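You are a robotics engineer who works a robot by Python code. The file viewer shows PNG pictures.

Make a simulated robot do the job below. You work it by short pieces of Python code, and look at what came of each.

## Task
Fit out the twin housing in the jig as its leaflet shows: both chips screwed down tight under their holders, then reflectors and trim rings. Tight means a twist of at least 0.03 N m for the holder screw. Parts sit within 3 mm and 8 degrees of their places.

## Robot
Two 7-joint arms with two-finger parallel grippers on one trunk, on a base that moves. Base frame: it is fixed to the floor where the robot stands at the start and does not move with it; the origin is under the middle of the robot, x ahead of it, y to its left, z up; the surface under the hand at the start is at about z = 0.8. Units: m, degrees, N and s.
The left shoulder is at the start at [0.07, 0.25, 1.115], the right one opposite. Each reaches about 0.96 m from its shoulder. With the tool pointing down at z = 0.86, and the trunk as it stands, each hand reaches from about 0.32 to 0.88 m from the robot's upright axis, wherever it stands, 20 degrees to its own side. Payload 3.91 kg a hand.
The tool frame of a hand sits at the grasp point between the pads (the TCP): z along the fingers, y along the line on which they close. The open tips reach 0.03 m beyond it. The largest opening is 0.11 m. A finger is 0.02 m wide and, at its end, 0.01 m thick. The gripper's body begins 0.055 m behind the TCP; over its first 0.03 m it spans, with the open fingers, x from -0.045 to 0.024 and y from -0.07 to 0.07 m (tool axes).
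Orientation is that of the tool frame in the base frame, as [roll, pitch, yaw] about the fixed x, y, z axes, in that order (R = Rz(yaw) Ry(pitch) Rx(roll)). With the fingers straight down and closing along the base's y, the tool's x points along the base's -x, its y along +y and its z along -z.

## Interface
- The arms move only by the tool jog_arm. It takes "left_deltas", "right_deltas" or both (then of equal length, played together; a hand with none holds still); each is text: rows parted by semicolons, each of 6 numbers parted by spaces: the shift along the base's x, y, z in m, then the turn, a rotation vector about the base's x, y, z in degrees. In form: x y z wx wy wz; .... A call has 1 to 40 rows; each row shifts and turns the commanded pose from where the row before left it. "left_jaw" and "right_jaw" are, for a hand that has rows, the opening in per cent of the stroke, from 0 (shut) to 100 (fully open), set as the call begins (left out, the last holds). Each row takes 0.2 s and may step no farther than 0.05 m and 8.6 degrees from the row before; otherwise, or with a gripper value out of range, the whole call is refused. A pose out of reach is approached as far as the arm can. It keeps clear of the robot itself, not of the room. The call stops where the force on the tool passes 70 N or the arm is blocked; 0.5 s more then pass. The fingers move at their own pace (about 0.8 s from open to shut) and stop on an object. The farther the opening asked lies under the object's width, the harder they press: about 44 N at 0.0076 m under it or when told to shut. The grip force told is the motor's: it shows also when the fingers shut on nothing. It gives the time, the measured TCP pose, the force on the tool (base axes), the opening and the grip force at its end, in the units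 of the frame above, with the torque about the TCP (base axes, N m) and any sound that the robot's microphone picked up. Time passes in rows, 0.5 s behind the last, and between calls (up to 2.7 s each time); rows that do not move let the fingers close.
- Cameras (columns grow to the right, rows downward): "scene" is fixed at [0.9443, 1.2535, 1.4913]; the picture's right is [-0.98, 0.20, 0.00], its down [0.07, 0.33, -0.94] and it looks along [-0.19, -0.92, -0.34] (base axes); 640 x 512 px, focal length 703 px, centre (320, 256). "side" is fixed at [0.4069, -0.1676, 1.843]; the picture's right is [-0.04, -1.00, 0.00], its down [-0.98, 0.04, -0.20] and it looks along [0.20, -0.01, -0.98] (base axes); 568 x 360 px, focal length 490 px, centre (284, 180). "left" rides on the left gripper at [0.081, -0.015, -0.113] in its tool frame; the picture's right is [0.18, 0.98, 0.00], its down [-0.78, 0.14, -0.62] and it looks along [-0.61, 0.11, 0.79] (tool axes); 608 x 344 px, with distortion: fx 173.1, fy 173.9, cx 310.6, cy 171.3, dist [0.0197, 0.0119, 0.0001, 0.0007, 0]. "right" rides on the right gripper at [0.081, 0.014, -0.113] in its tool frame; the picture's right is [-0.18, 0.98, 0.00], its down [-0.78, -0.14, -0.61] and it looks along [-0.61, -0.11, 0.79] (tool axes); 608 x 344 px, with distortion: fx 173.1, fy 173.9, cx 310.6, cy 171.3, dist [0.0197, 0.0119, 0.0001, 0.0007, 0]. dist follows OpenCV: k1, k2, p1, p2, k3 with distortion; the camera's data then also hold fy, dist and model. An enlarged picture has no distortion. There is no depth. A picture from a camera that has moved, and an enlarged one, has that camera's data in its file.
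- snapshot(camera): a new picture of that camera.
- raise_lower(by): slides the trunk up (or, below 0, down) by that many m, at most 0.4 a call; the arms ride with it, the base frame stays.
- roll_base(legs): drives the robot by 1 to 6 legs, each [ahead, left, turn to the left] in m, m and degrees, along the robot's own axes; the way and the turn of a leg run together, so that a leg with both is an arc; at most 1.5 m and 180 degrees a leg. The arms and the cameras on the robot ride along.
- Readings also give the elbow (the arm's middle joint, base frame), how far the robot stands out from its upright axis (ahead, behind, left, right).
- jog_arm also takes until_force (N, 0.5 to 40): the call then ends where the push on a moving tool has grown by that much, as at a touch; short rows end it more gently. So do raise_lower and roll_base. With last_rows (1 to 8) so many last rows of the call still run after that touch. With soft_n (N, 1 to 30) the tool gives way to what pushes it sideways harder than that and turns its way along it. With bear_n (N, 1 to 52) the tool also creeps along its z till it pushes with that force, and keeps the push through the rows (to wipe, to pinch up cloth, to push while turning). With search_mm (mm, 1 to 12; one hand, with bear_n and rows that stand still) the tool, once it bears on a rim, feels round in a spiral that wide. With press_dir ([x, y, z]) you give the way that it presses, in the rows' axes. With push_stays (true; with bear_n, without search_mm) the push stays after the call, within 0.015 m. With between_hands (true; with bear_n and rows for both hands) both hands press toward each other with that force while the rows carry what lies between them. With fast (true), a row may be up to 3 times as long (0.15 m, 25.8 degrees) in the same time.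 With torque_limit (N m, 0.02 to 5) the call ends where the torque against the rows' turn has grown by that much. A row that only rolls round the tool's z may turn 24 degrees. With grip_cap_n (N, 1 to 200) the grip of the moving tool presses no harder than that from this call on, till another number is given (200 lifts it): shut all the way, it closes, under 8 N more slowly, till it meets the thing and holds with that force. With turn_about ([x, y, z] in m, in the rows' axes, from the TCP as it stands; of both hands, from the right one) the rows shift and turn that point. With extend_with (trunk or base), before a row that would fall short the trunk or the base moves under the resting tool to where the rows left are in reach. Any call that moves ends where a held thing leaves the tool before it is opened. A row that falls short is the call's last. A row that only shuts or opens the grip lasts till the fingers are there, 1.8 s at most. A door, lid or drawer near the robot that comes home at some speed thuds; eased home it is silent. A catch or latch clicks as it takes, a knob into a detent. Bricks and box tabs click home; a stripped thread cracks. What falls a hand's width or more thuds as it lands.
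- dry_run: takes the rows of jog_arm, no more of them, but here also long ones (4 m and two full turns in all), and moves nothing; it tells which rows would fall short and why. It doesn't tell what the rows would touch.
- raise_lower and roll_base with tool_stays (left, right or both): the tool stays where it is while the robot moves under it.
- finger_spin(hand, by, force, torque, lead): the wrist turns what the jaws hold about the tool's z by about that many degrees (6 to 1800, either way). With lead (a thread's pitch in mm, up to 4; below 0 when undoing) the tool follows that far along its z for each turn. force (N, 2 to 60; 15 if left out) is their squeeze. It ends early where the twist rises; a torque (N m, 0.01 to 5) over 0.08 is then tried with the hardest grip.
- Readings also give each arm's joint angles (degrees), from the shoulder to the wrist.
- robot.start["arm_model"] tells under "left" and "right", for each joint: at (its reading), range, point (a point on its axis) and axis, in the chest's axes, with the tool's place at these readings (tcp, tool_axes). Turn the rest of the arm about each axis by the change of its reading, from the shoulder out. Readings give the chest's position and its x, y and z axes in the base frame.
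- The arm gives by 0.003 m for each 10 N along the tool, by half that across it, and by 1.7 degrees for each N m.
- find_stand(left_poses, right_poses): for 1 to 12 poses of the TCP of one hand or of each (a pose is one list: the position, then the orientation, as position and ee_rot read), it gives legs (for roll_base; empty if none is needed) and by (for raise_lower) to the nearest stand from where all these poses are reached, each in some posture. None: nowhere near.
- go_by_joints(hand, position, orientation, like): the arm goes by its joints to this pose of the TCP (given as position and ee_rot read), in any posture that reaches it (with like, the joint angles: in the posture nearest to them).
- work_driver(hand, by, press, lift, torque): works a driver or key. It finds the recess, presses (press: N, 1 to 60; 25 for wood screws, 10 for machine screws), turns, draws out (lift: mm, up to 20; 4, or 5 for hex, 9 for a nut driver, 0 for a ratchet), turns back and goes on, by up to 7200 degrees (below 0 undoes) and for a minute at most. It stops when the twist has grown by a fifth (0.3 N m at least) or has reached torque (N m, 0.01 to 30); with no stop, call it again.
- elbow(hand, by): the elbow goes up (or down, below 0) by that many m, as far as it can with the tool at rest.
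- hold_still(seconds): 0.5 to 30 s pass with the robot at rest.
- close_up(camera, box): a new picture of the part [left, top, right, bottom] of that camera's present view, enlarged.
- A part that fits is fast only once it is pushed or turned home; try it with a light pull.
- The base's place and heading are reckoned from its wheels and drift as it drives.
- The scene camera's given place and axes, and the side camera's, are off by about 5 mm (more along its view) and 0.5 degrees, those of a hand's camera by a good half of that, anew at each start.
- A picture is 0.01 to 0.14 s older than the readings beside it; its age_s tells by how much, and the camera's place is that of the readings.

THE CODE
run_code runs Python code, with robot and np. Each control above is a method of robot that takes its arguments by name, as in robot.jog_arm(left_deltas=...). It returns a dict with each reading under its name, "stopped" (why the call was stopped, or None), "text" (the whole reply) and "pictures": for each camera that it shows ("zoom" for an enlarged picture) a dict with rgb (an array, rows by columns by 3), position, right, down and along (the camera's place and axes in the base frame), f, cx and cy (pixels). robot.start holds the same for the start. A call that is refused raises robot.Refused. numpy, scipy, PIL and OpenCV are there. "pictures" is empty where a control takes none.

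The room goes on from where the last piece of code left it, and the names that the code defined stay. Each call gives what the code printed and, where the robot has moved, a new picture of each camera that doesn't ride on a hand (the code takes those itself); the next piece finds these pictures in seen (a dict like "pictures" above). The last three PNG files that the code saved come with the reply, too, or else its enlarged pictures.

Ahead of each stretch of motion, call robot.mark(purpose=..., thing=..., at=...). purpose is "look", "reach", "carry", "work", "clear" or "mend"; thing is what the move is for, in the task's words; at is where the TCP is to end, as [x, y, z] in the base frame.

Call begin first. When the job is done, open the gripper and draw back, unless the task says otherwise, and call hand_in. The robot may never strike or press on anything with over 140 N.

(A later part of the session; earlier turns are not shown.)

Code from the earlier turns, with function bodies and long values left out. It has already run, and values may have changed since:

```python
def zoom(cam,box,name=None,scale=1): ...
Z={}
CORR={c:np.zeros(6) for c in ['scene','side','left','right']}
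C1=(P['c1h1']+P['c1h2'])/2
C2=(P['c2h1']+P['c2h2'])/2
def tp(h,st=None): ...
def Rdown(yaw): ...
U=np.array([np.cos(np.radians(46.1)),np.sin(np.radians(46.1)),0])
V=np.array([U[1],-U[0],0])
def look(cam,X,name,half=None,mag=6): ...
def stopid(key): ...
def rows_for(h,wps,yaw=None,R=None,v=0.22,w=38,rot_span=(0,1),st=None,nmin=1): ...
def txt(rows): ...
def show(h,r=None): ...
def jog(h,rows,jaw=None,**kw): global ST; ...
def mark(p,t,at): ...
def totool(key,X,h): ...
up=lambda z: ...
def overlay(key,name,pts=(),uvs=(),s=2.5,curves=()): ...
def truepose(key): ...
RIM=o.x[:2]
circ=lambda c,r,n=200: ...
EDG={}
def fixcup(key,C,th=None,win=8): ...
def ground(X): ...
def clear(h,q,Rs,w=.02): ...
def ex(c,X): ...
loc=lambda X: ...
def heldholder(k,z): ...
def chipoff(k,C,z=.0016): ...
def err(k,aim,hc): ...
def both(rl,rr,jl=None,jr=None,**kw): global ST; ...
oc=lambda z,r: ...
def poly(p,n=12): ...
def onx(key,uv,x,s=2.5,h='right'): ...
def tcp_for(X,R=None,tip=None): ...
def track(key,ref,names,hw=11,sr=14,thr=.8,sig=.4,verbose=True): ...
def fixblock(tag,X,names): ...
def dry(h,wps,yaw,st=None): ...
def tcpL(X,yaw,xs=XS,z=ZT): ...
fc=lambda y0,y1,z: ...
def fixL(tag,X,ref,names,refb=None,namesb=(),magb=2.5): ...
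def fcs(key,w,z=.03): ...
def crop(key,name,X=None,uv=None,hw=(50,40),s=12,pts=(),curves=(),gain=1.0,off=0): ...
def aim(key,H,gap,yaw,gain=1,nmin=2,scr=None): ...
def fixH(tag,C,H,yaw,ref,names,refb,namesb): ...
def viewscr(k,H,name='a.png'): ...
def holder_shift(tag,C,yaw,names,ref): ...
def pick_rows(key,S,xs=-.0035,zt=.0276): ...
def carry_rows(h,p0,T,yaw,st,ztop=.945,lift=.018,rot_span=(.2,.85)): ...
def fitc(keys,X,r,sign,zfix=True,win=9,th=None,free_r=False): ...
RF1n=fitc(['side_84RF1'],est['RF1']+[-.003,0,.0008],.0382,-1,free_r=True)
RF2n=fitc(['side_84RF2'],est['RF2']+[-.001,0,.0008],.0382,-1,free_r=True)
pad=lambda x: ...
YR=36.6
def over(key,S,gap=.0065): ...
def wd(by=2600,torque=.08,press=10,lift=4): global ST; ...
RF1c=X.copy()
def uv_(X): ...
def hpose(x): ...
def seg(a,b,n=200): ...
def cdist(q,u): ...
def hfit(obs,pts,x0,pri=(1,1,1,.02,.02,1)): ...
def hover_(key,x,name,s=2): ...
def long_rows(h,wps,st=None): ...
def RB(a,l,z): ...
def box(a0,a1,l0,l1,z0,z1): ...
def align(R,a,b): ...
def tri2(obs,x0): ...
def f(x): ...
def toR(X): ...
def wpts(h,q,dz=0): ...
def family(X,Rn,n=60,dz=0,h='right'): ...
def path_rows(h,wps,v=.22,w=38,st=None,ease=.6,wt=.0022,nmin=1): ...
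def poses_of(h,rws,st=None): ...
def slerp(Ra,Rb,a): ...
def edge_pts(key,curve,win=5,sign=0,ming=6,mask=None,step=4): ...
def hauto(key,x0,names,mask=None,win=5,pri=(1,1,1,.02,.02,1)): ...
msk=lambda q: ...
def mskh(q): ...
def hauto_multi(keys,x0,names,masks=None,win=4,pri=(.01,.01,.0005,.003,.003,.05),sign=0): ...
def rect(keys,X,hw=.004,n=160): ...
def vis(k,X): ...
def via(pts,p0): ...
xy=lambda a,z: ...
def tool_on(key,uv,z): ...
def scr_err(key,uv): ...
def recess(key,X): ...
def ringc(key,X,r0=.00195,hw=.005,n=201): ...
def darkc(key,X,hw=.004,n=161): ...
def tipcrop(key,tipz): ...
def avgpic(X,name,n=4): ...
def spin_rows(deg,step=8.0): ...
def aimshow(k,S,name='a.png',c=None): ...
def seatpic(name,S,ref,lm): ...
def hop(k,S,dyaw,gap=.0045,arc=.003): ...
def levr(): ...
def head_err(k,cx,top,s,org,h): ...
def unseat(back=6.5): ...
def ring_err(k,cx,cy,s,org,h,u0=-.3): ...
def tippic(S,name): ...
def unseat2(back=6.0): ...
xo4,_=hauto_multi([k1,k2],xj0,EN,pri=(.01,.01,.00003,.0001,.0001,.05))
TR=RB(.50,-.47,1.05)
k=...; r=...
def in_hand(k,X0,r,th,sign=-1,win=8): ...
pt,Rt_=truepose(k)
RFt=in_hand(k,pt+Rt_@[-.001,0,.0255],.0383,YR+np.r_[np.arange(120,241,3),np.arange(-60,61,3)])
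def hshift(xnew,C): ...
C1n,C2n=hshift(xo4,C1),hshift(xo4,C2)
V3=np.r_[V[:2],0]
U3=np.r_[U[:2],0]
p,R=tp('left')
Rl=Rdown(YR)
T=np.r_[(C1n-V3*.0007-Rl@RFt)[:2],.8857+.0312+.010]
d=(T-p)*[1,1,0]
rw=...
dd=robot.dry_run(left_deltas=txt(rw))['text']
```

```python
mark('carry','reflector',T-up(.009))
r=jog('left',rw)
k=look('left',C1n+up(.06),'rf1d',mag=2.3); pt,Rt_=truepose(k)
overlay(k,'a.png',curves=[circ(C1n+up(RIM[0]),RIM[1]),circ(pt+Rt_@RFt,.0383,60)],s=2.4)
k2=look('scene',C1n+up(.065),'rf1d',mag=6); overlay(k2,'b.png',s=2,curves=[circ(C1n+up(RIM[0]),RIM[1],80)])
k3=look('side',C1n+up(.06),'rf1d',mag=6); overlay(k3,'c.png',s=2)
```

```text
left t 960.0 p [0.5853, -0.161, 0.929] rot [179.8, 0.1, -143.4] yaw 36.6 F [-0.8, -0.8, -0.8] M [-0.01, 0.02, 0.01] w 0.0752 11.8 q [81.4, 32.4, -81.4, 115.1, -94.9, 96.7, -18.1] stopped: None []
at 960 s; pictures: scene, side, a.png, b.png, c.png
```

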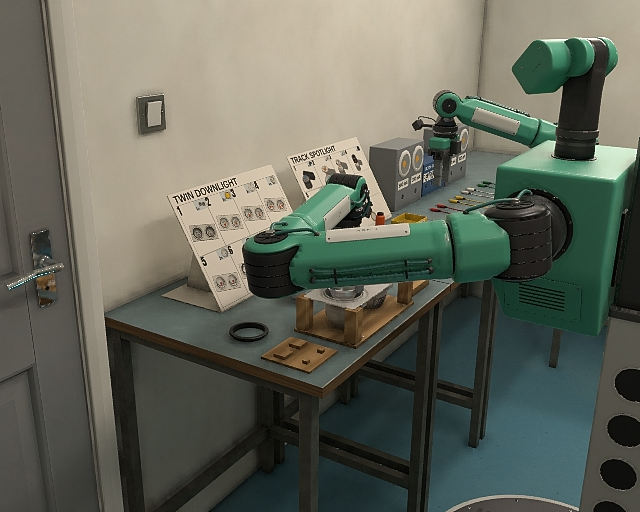

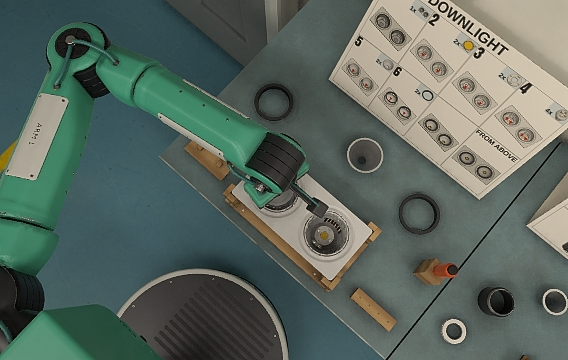

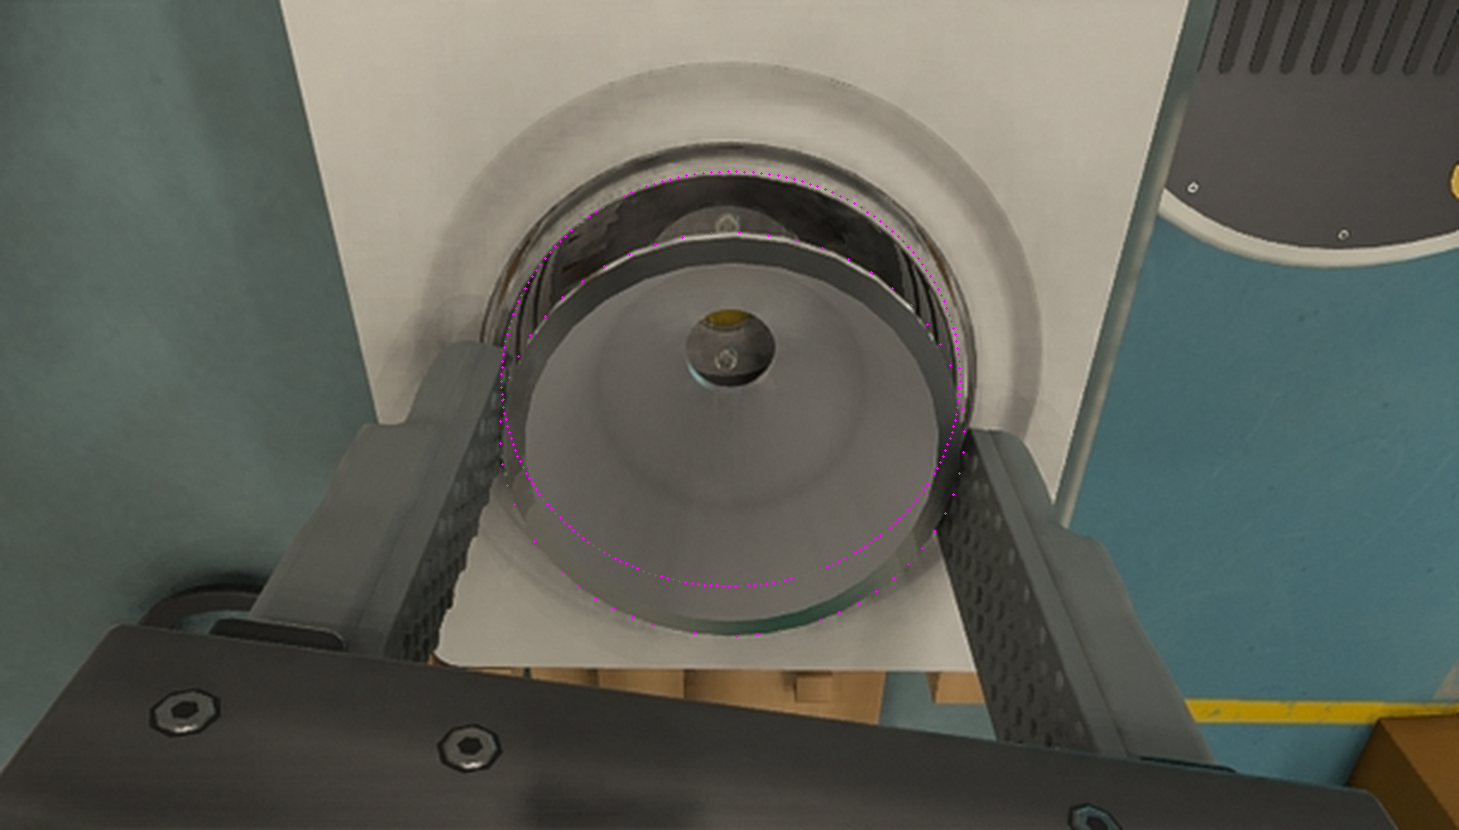

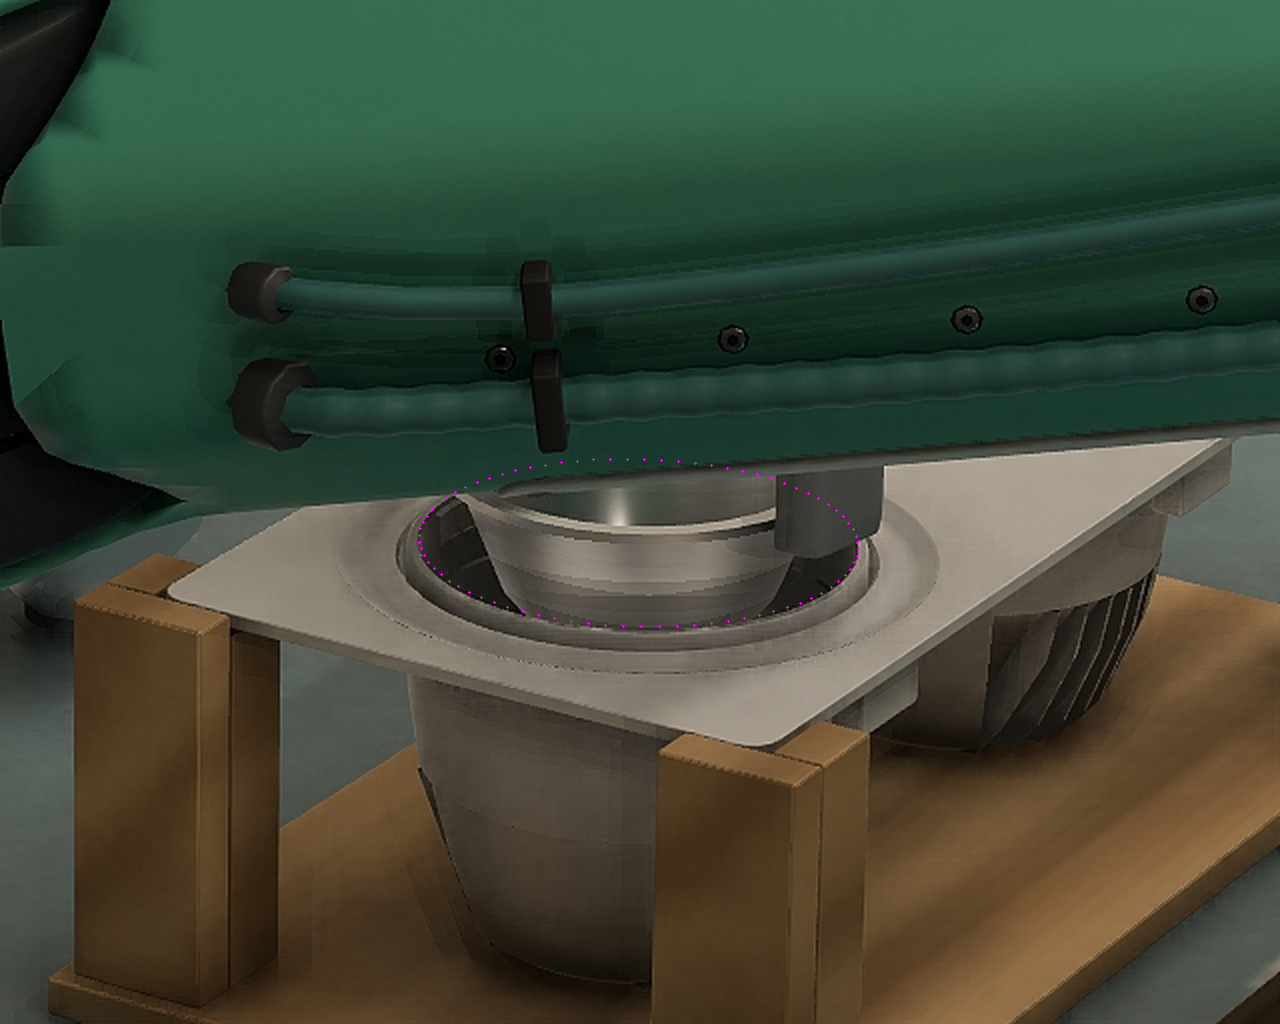

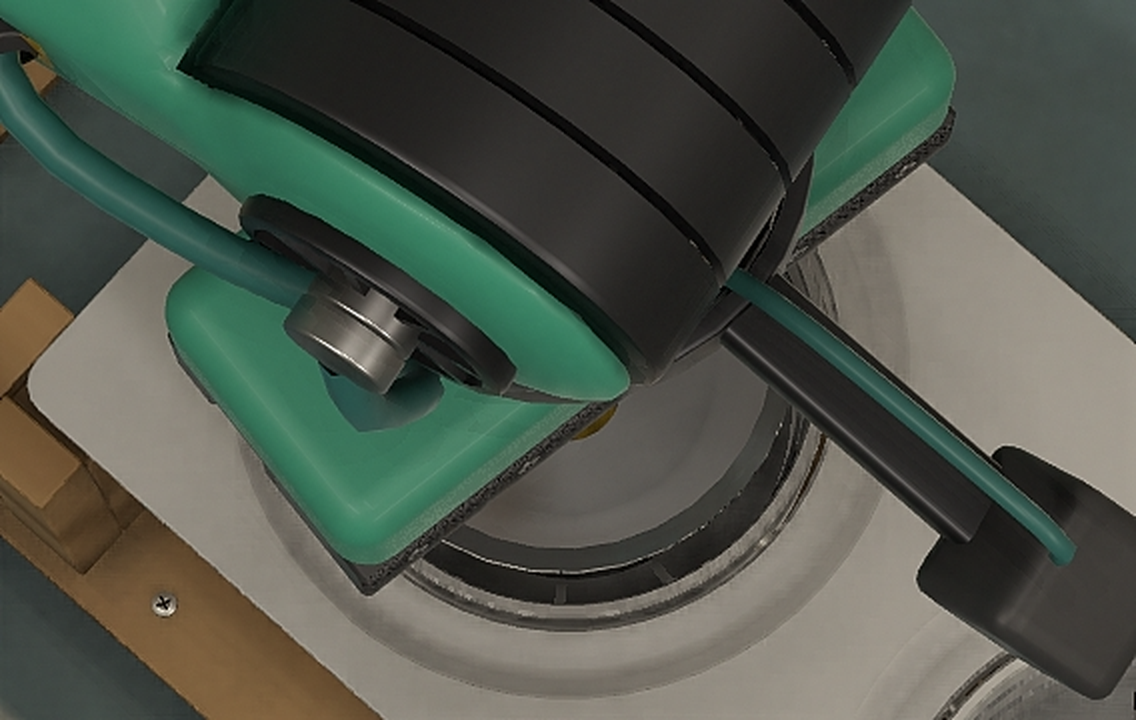

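```python
fixcup(k,C1n,th=YR+np.arange(125,256,3),win=5)
pt,Rt_=truepose(k); RFt2=in_hand(k,pt+Rt_@RFt,.0383,YR+np.r_[np.arange(135,241,3),np.arange(-40,41,3)],sign=-1,win=3)
Xr=pt+Rt_@RFt; e=Xr-C1n; print('tcp',pt,'rim-cup U,V',e@U3*1000,e@V3*1000,'rim z',Xr[2])
overlay(k,'a.png',curves=[circ(C1n+up(RIM[0]),RIM[1]),circ(Xr,.0383,60)],uvs=EDG[k][::3],s=2.4)
overlay(k3,'c.png',s=2,curves=[circ(Xr,.0383,90),circ(C1n+up(RIM[0]),RIM[1],90)]); overlay(k2,'b.png',s=2,curves=[circ(Xr,.0383,90)]+fcs(k,.0376,.0302));
```

```text
fixcup [ 0.59 -0.41 -0.02] [0.01 0.02 0.  ] 43 0.11 C in tool [ -1.13  -0.68 101.22] [ 179.89    0.04 -143.38]
[ 586.8 -159.3  901.4] 38.3 [36] 0.12
in hand [-2.06  0.28 26.67]
tcp [ 0.5853 -0.1608  0.928 ] rim-cup U,V 0.5634251624715773 -0.7472953704775142 rim z 0.9029044713083948
at 960 s; pictures: a.png, c.png, b.png
```

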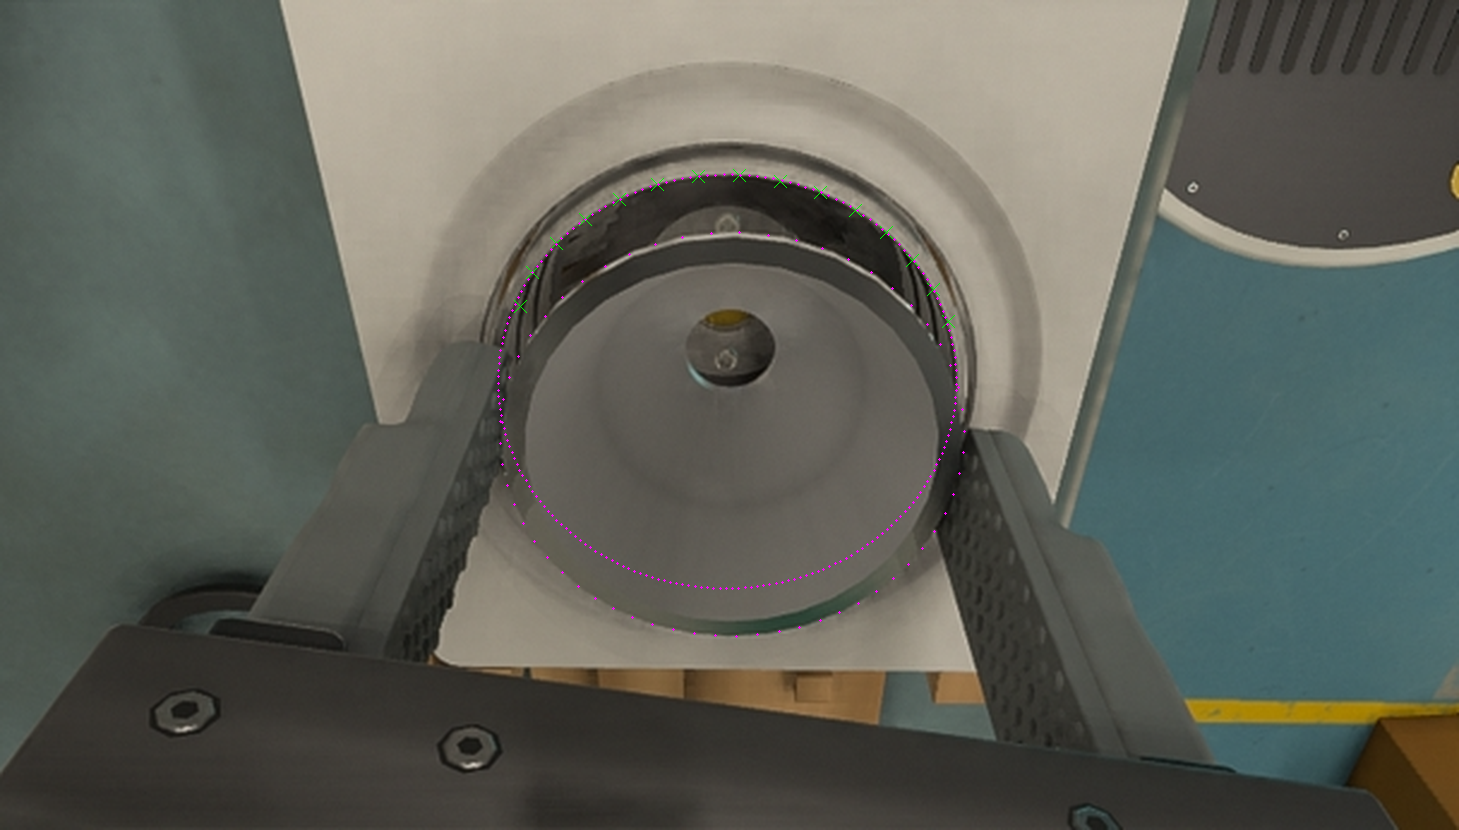

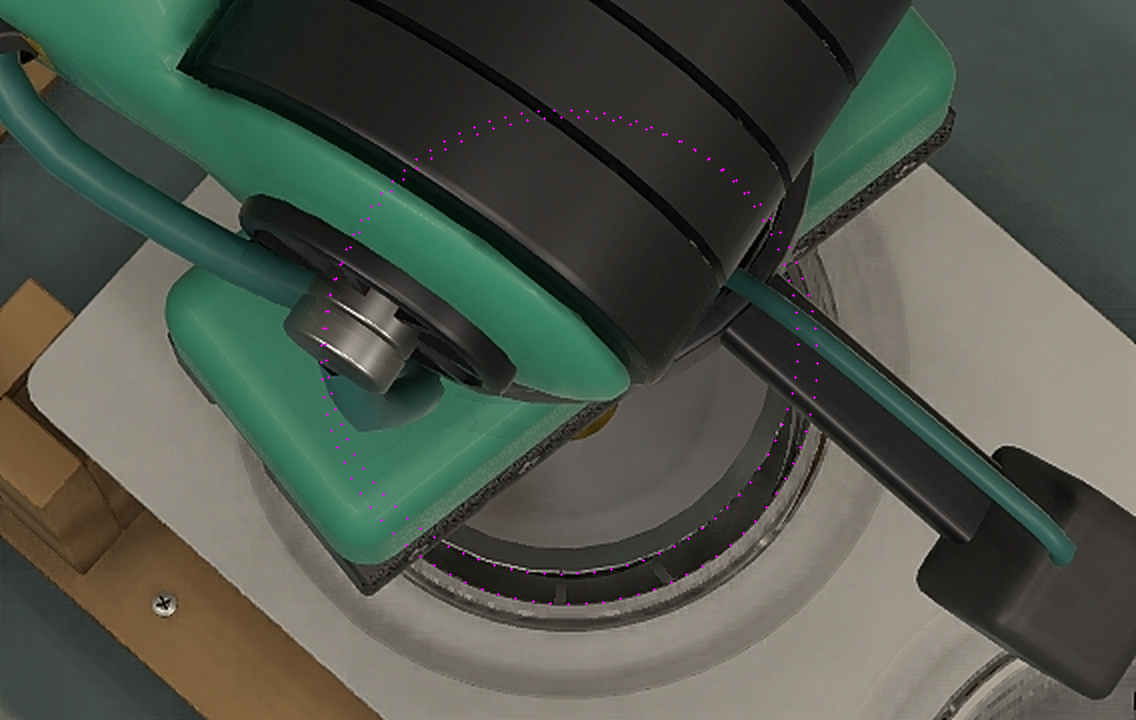

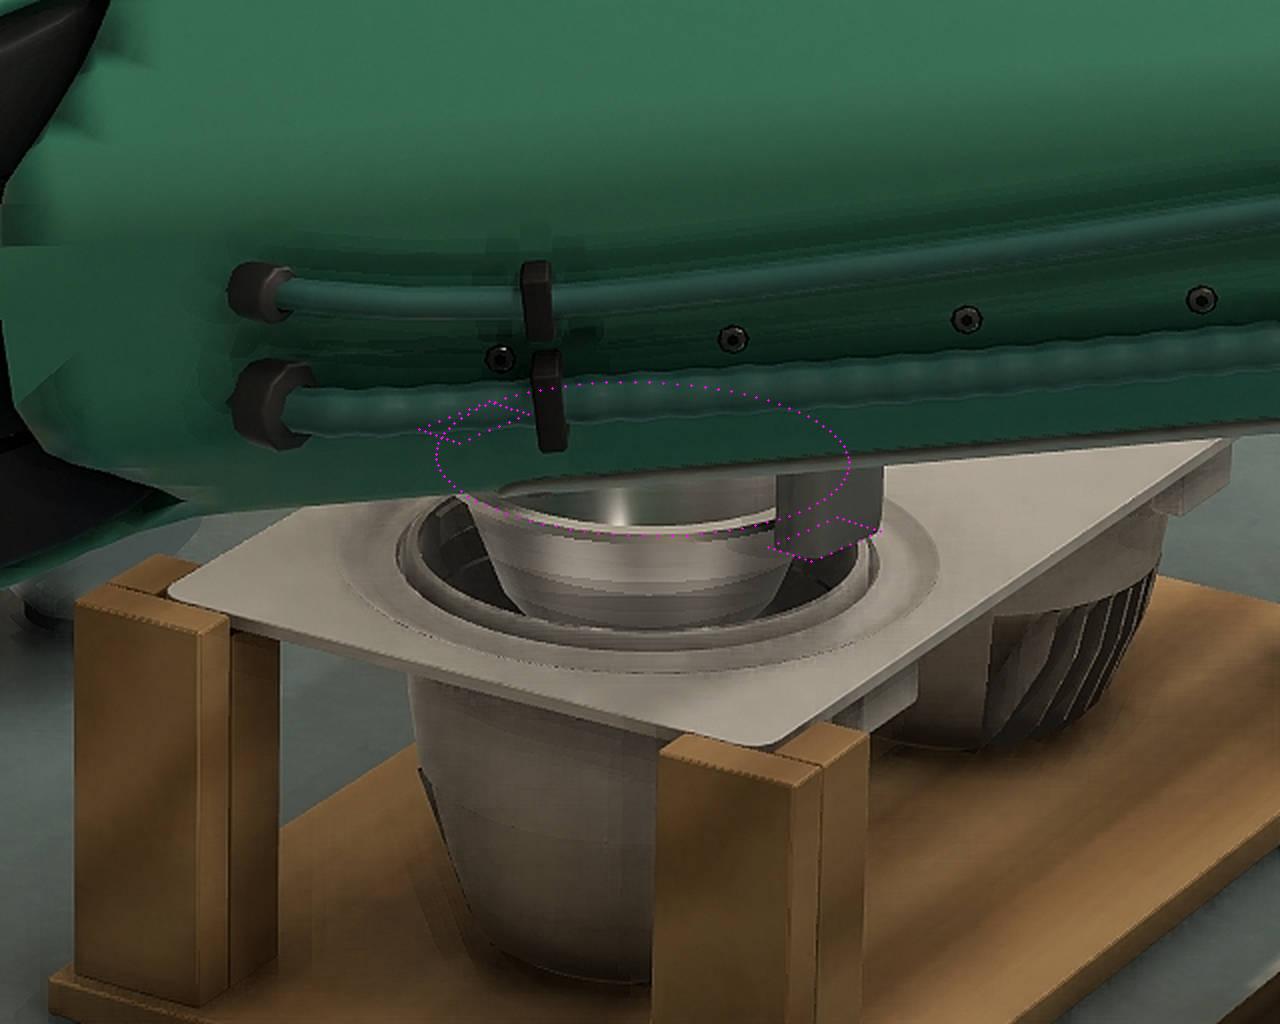

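```python
d=-U3*.0005
rws=np.array([np.r_[d/2+up(-.003),0,0,0]]*2+[[0,0,-.002,0,0,0],[0,0,-.0015,0,0,0],[0,0,-.001,0,0,0]])
r=jog('left',rws,until_force=2.5)
k=look('left',C1n+up(.055),'rf1e',mag=2.3); fixcup(k,C1n,th=YR+np.arange(135,246,3),win=5); pt,Rt_=truepose(k); Xr=pt+Rt_@RFt; e=Xr-C1n; print('tcp',pt,'rim-cup U,V',e@U3*1000,e@V3*1000,'rim z',Xr[2])
overlay(k,'a.png',curves=[circ(C1n+up(RIM[0]),RIM[1]),circ(Xr,.0383,60)],s=2.4)
k2=look('scene',C1n+up(.065),'rf1e',mag=6); overlay(k2,'b.png',s=2);
```

```text
left t 961.6 p [0.5848, -0.1619, 0.9174] rot [179.8, 0.1, -143.5] yaw 36.5 F [0.4, 0.4, -0.5] M [-0.02, 0.01, 0.01] w 0.0752 12.4 q [80.5, 32.4, -82.0, 115.1, -96.1, 96.0, -18.1] stopped: None []
fixcup [-0.03 -0.61  0.03] [ 0.01 -0.   -0.  ] 37 0.09 C in tool [-1.88 -1.33 91.03] [ 179.92    0.03 -143.36]
tcp [ 0.5843 -0.1607  0.9179] rim-cup U,V -0.036886965688962235 -1.5716945381895153 rim z 0.8927201230242979
at 962 s; pictures: scene, side, a.png, b.png
```

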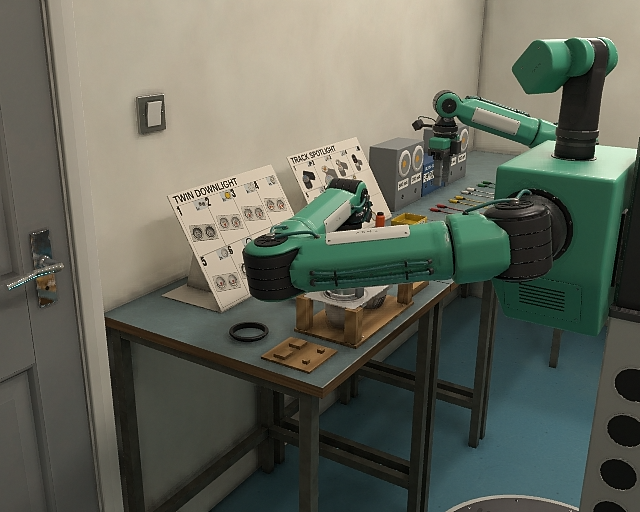

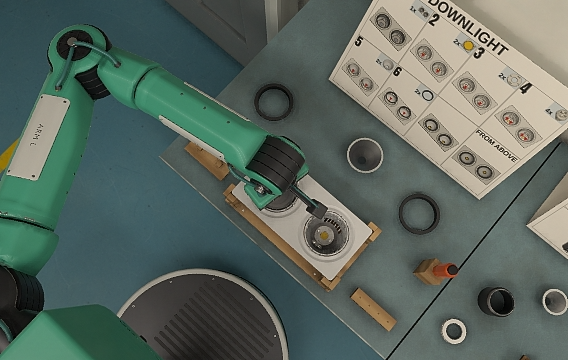

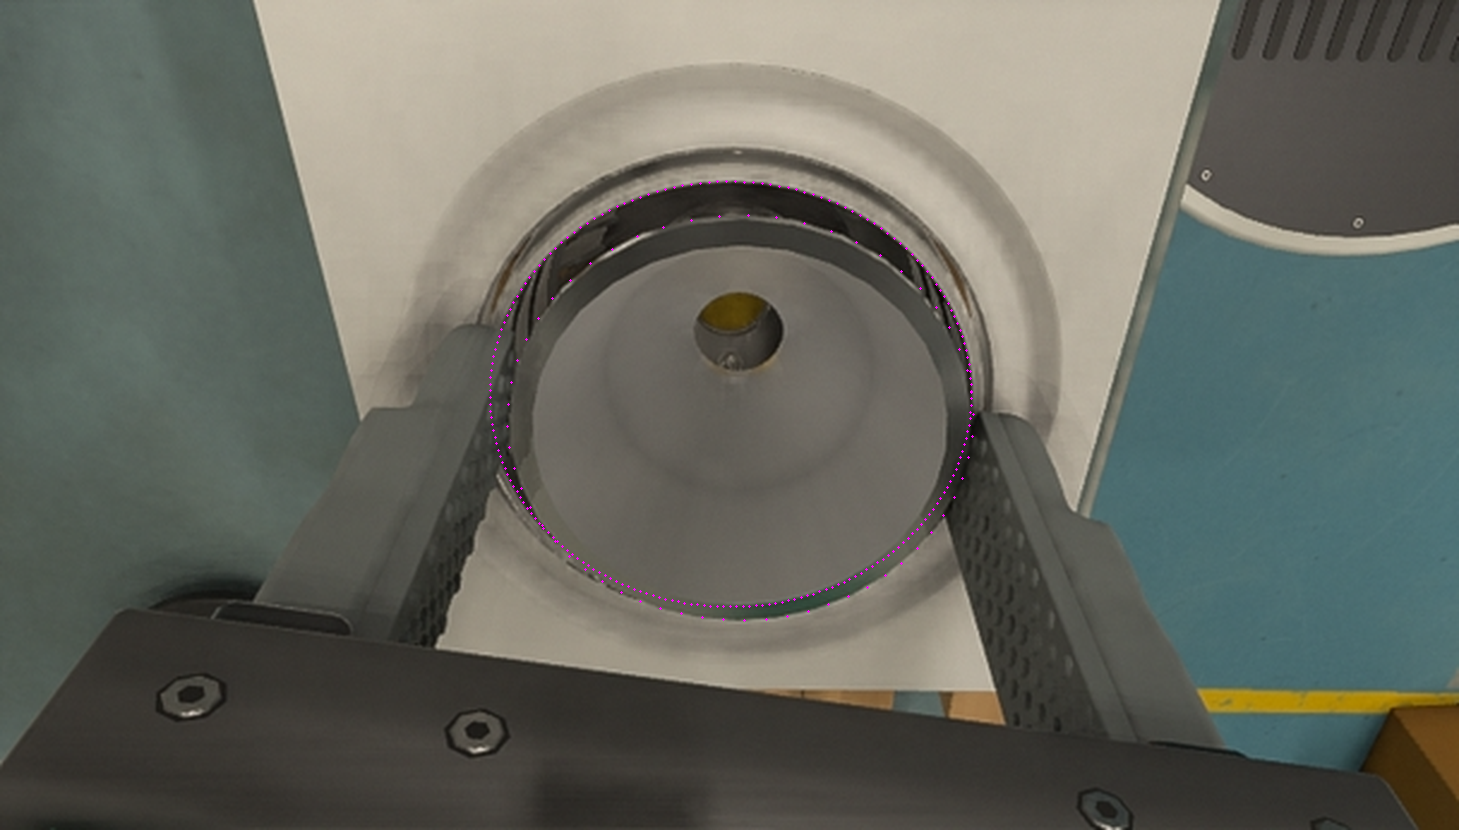

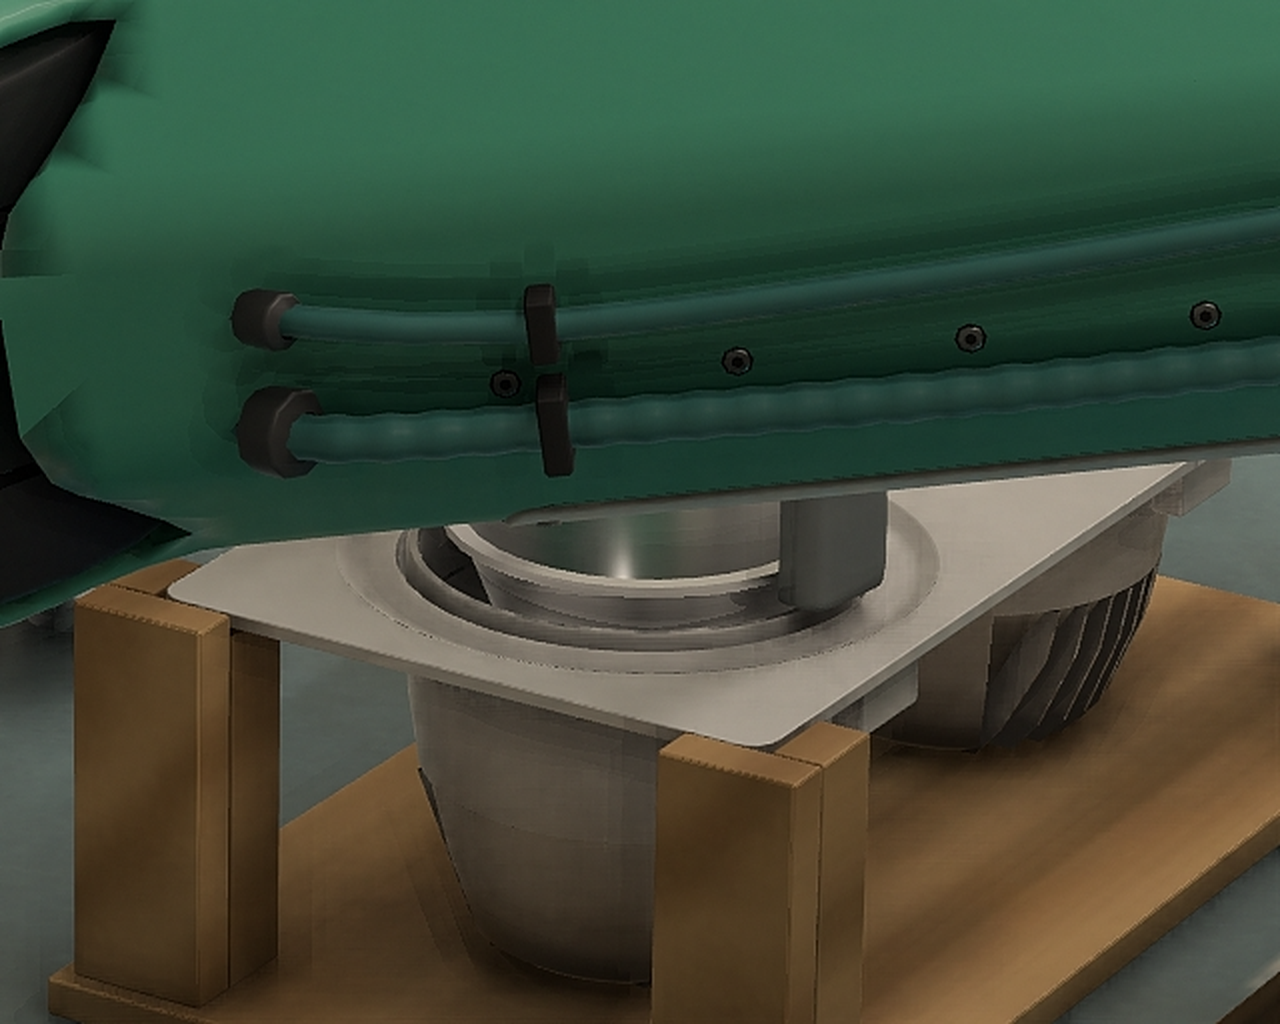

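```python
r=jog('left',np.array([np.r_[V3*.001+up(-.0004),0,0,0]]))
k=look('left',C1n+up(.055),'rf1f',mag=2.3); fixcup(k,C1n,th=YR+np.arange(135,246,3),win=5); pt,Rt_=truepose(k); Xr=pt+Rt_@RFt; e=Xr-C1n; print('tcp',pt,'rim-cup U,V',e@U3*1000,e@V3*1000,'rim z',Xr[2])
if abs(e@U3)<.001 and -.0014<e@V3<.0002:
    mark('clear','reflector',pt+up(.02))
    r=jog('left',np.zeros((1,6)),jaw=.088)
    k=look('left',C1n+up(.055),'rf1g',mag=2.3); overlay(k,'a.png',s=2.4)
    k2=look('scene',C1n+up(.065),'rf1g',mag=6); overlay(k2,'b.png',s=2); k3=look('side',C1n+up(.06),'rf1g',mag=6); overlay(k3,'c.png',s=2)
```

```text
left t 961.8 p [0.5848, -0.162, 0.9175] rot [179.7, 0.1, -143.4] yaw 36.6 F [-0.7, 0.4, 0.1] M [-0.01, -0.01, 0.0] w 0.0752 11.6 q [80.5, 32.4, -82.0, 115.1, -96.1, 96.0, -18.1] stopped: None []
fixcup [ 0.02 -0.52  0.04] [ 0.01  0.   -0.  ] 37 0.1 C in tool [-1.88 -1.31 91.09] [ 179.93    0.04 -143.34]
tcp [ 0.5843 -0.1607  0.9179] rim-cup U,V -0.03579570603382827 -1.5616686682110121 rim z 0.8927728098082717
at 962 s; pictures: scene, side, 1197_zoom.png
```

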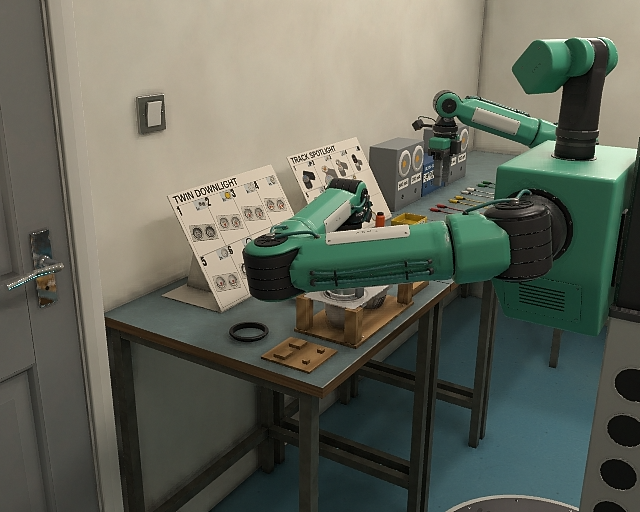

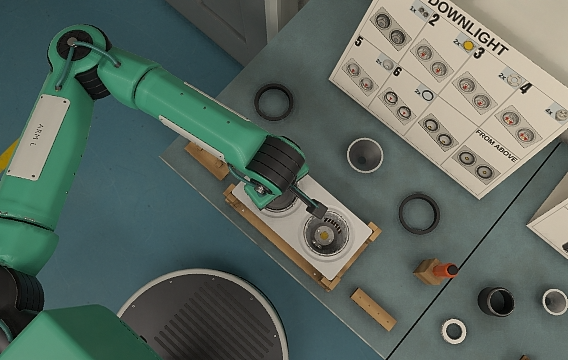

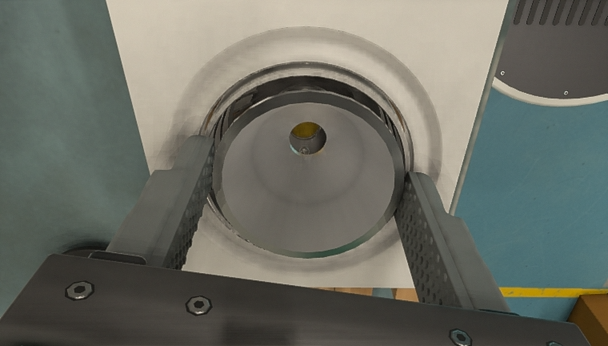

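```python
k=look('left',C1n+up(.055),'rf1f2',mag=2.3); fixcup(k,C1n,th=YR+np.arange(135,246,3),win=5); pt,Rt_=truepose(k); Xr=pt+Rt_@RFt; e=Xr-C1n; print('tcp',pt,'rim-cup U,V',e@U3*1000,e@V3*1000,'rim z',Xr[2])
if abs(e@U3)<.001 and -.0014<e@V3<.0002:
    mark('clear','reflector',pt+up(.02))
    r=jog('left',np.zeros((1,6)),jaw=.088)
    k=look('left',C1n+up(.055),'rf1g',mag=2.3); overlay(k,'a.png',s=2.4)
    k2=look('scene',C1n+up(.065),'rf1g',mag=6); overlay(k2,'b.png',s=2); k3=look('side',C1n+up(.06),'rf1g',mag=6); overlay(k3,'c.png',s=2)
```

```text
fixcup [ 0.02 -0.49  0.04] [ 0.01  0.   -0.  ] 37 0.08 C in tool [-1.84 -1.33 91.1 ] [ 179.93    0.04 -143.34]
tcp [ 0.5843 -0.1606  0.9179] rim-cup U,V -0.0024901184428252443 -1.568398678779165 rim z 0.8927866126435401
at 962 s; pictures: 1200_zoom.png
```

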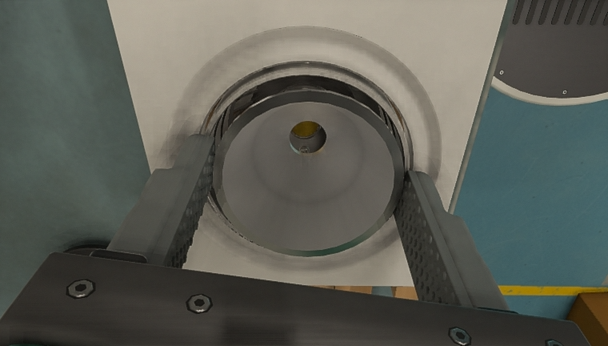

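```python
ST=robot.hold_still(seconds=.5); show('left')
k=look('left',C1n+up(.055),'rf1f3',mag=2.3); fixcup(k,C1n,th=YR+np.arange(135,246,3),win=5); pt,Rt_=truepose(k); Xr=pt+Rt_@RFt; e=Xr-C1n; print('tcp',pt,'rim-cup U,V',e@U3*1000,e@V3*1000,'rim z',Xr[2])
if abs(e@U3)<.001 and -.0014<e@V3<.0002:
    mark('clear','reflector',pt+up(.02))
    r=jog('left',np.zeros((2,6)),jaw=.088)
    k=look('left',C1n+up(.055),'rf1g',mag=2.3); overlay(k,'a.png',s=2.4)
    k2=look('scene',C1n+up(.065),'rf1g',mag=6); overlay(k2,'b.png',s=2); k3=look('side',C1n+up(.06),'rf1g',mag=6); overlay(k3,'c.png',s=2)
```

```text
left t 962.3 p [0.5851, -0.1622, 0.9171] rot [179.7, 0.1, -143.4] yaw 36.6 F [0.1, -0.1, -0.5] M [0.0, -0.02, -0.01] w 0.0752 12.2 q [80.5, 32.4, -82.0, 115.1, -96.1, 96.0, -18.2] stopped: None []
fixcup [ 0.09 -0.45  0.02] [0.01 0.   0.  ] 37 0.07 C in tool [-1.71 -0.99 90.75] [ 179.95    0.04 -143.33]
tcp [ 0.5846 -0.1608  0.9176] rim-cup U,V 0.07472546526196419 -1.2412793760483702 rim z 0.892436120093041
left t 963.1 p [0.5859, -0.1616, 0.9185] rot [-179.8, -0.3, -143.4] yaw 36.6 F [-0.1, -0.3, 0.0] M [-0.01, 0.01, 0.01] w 0.0882 0.0 q [80.4, 32.6, -81.9, 115.2, -96.3, 95.6, -18.3] stopped: None []
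at 963 s; pictures: scene, side, a.png, b.png, c.png
```

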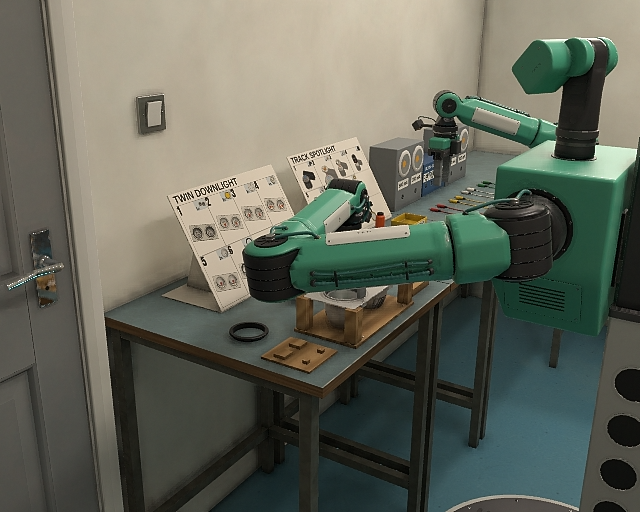

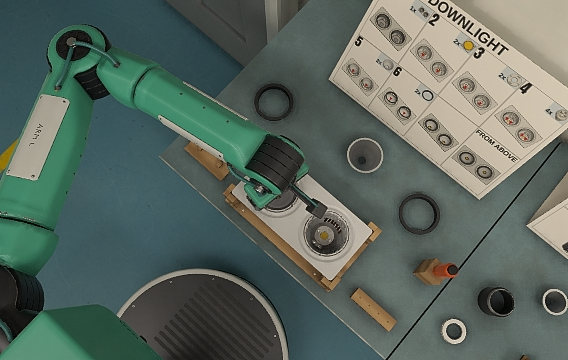

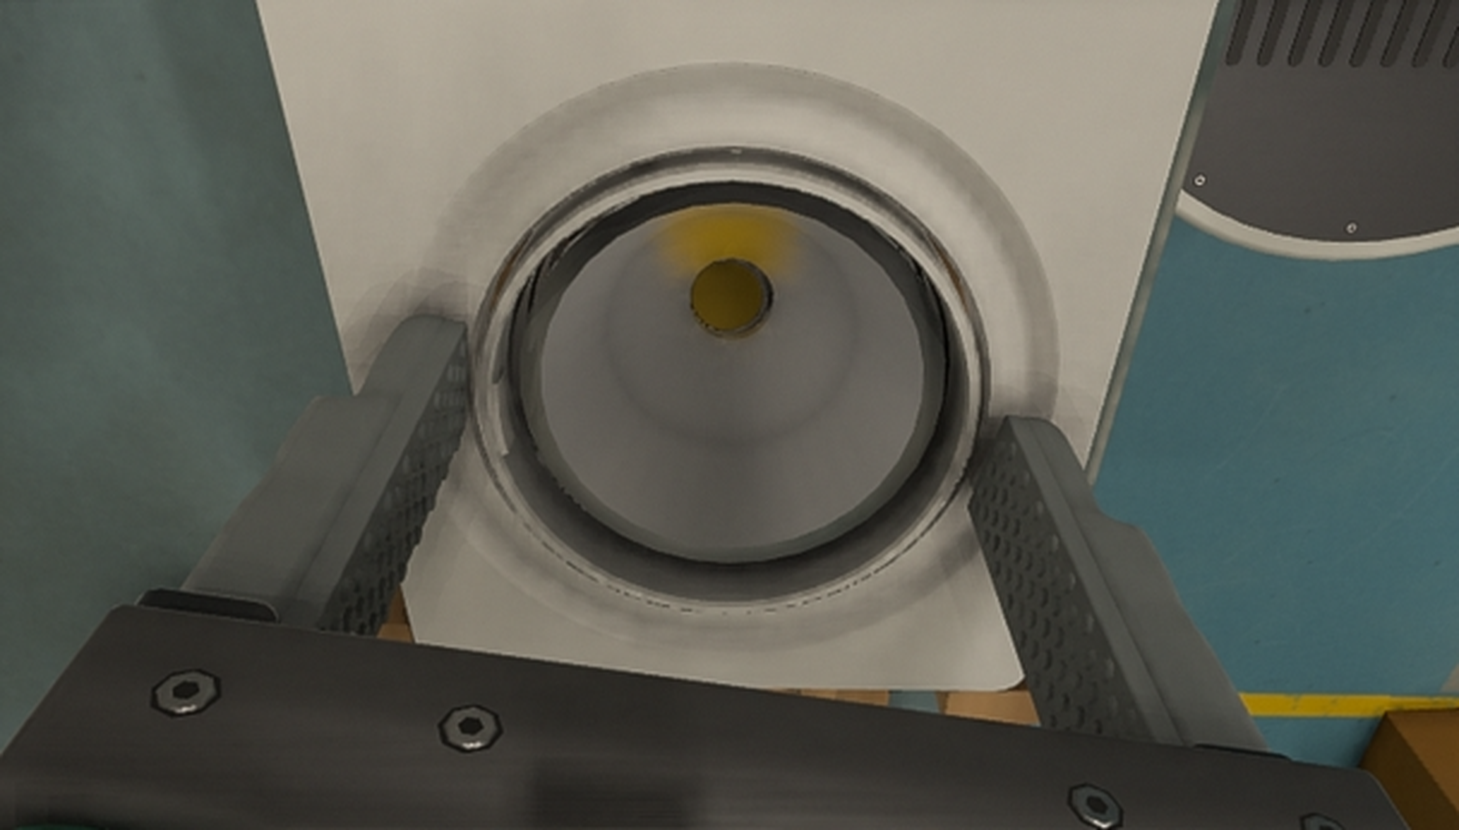

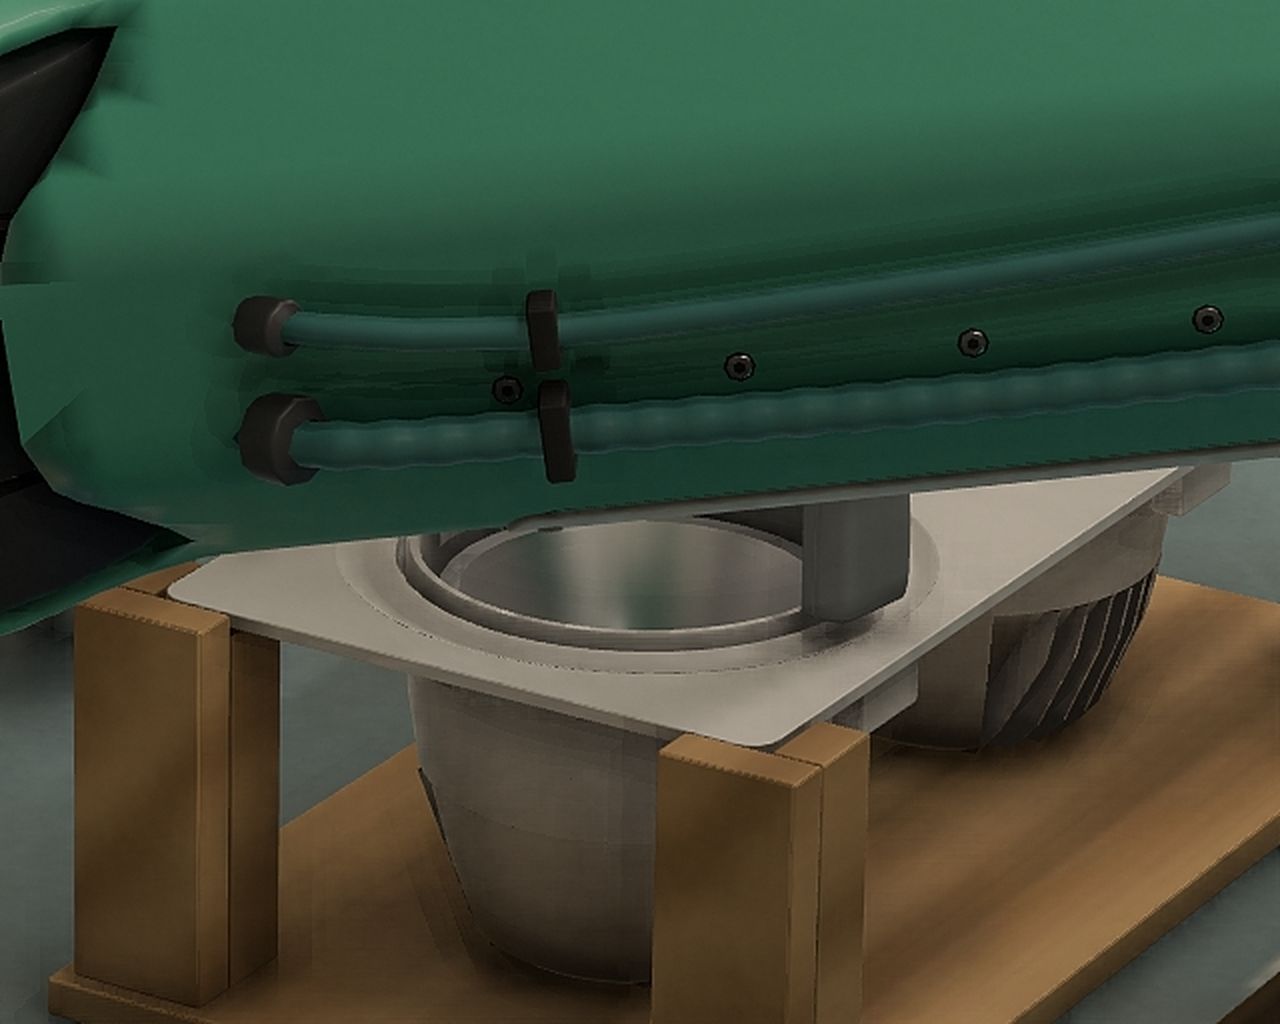

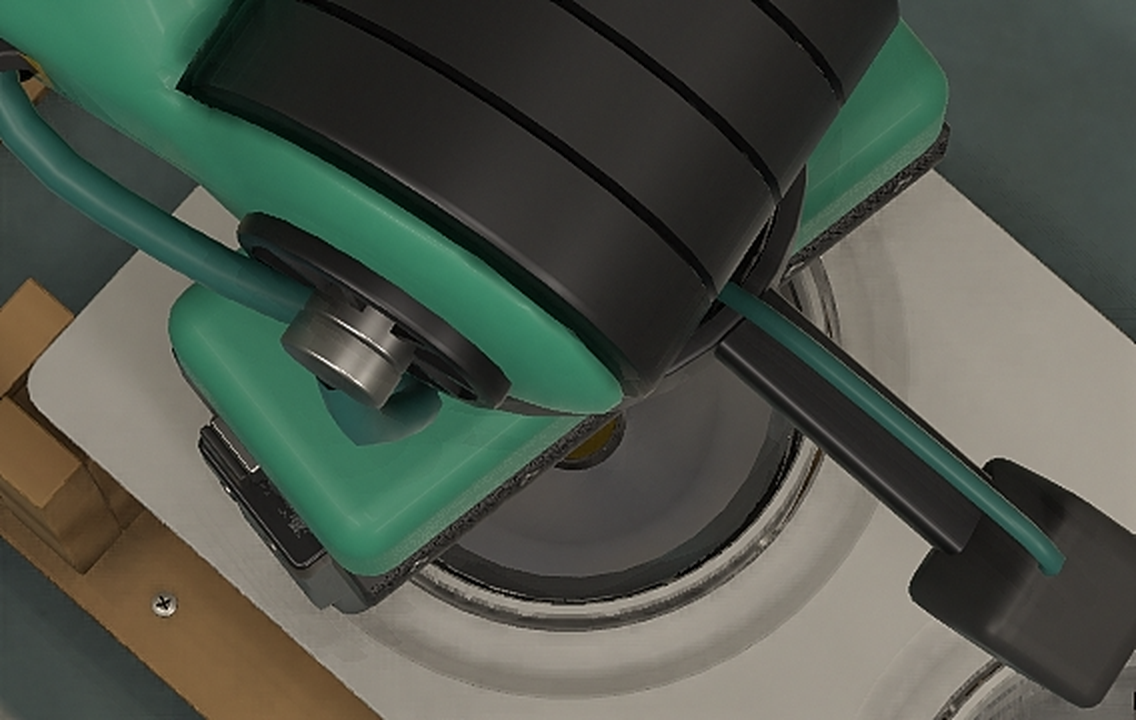

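```python
fixcup(k,C1n,th=YR+np.arange(135,246,3),win=5)
Xi=fitc([k],C1n+up(.049),.0343,-1,zfix=False,win=5,th=YR+np.arange(100,261,3)); print('RF1 rim vs cup',(Xi-C1n)*1000)
ks=look('side',RF2n,'rf2a'); X2=fitc([ks],RF2n,.038,-1,win=6); print((X2-RF2n)*1000)
p,R=tp('left'); T=np.r_[X2[:2],.8454+.0312+.010]; d=(T-p)*[1,1,0]
rw=rows_for('left',[p+up(.012)+d*.03,np.r_[(p+d*.25)[:2],.94],np.r_[(p+d*.65)[:2],.935],np.r_[(p+d*.95)[:2],.91],T],yaw=YR,v=.17)
print((p+np.cumsum(rw[:,:3],0)).round(3))
mark('reach','reflector',np.r_[X2[:2],.871])
r=jog('left',rw)
k=look('left',X2,'rf2b',mag=2.5); CORR.setdefault(stopid(k),np.zeros(6))
X=fitc([k],X2,.0383,-1,win=10,th=YR+np.r_[np.arange(120,241,3),np.arange(-50,51,3)]); print(totool(k,X,'left')*1000)
overlay(k,'a.png',[X],curves=[circ(X,.0383)],s=2.4)
k3=look('side',C1n+up(.05),'rf1h',mag=6); overlay(k3,'c.png',s=2,curves=[circ(C1n+up(.049),.0343,60)])
k2=look('scene',C1n+up(.055),'rf1h',mag=6); overlay(k2,'b.png',s=2);
```

```text
fixcup [ 0.3  -0.16  0.01] [0.01 0.01 0.  ] 37 0.12 C in tool [-2.16 -0.22 90.7 ] [-179.96   -0.31 -143.42]
[ 585.9 -160.3  875.9] 34.3 [54] 0.12
RF1 rim vs cup [-0.6378  0.2259 49.0712]
[ 661.4 -346.9  845.4] 38.0 [120] 0.24
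[ 0.0117 -0.0017  0.    ]
[[ 0.588 -0.168  0.931]
 [ 0.596 -0.187  0.938]
 [ 0.608 -0.215  0.94 ]
 [ 0.62  -0.245  0.939]
 [ 0.632 -0.275  0.936]
 [ 0.644 -0.305  0.929]
 [ 0.655 -0.33   0.917]
 [ 0.659 -0.342  0.902]
 [ 0.661 -0.347  0.887]]
left t 965.4 p [0.6603, -0.3463, 0.8841] rot [179.6, 0.3, -143.5] yaw 36.5 F [0.0, -1.1, -0.1] M [-0.03, -0.01, 0.0] w 0.0882 0.0 q [82.2, 11.5, -83.7, 71.3, -98.7, 92.2, -40.7] stopped: None []
[ 660.2 -345.8  845.4] 38.3 [50] 0.32
[-0.1928 -0.9501 38.7871]
at 965 s; pictures: scene, side, a.png, c.png, b.png
```

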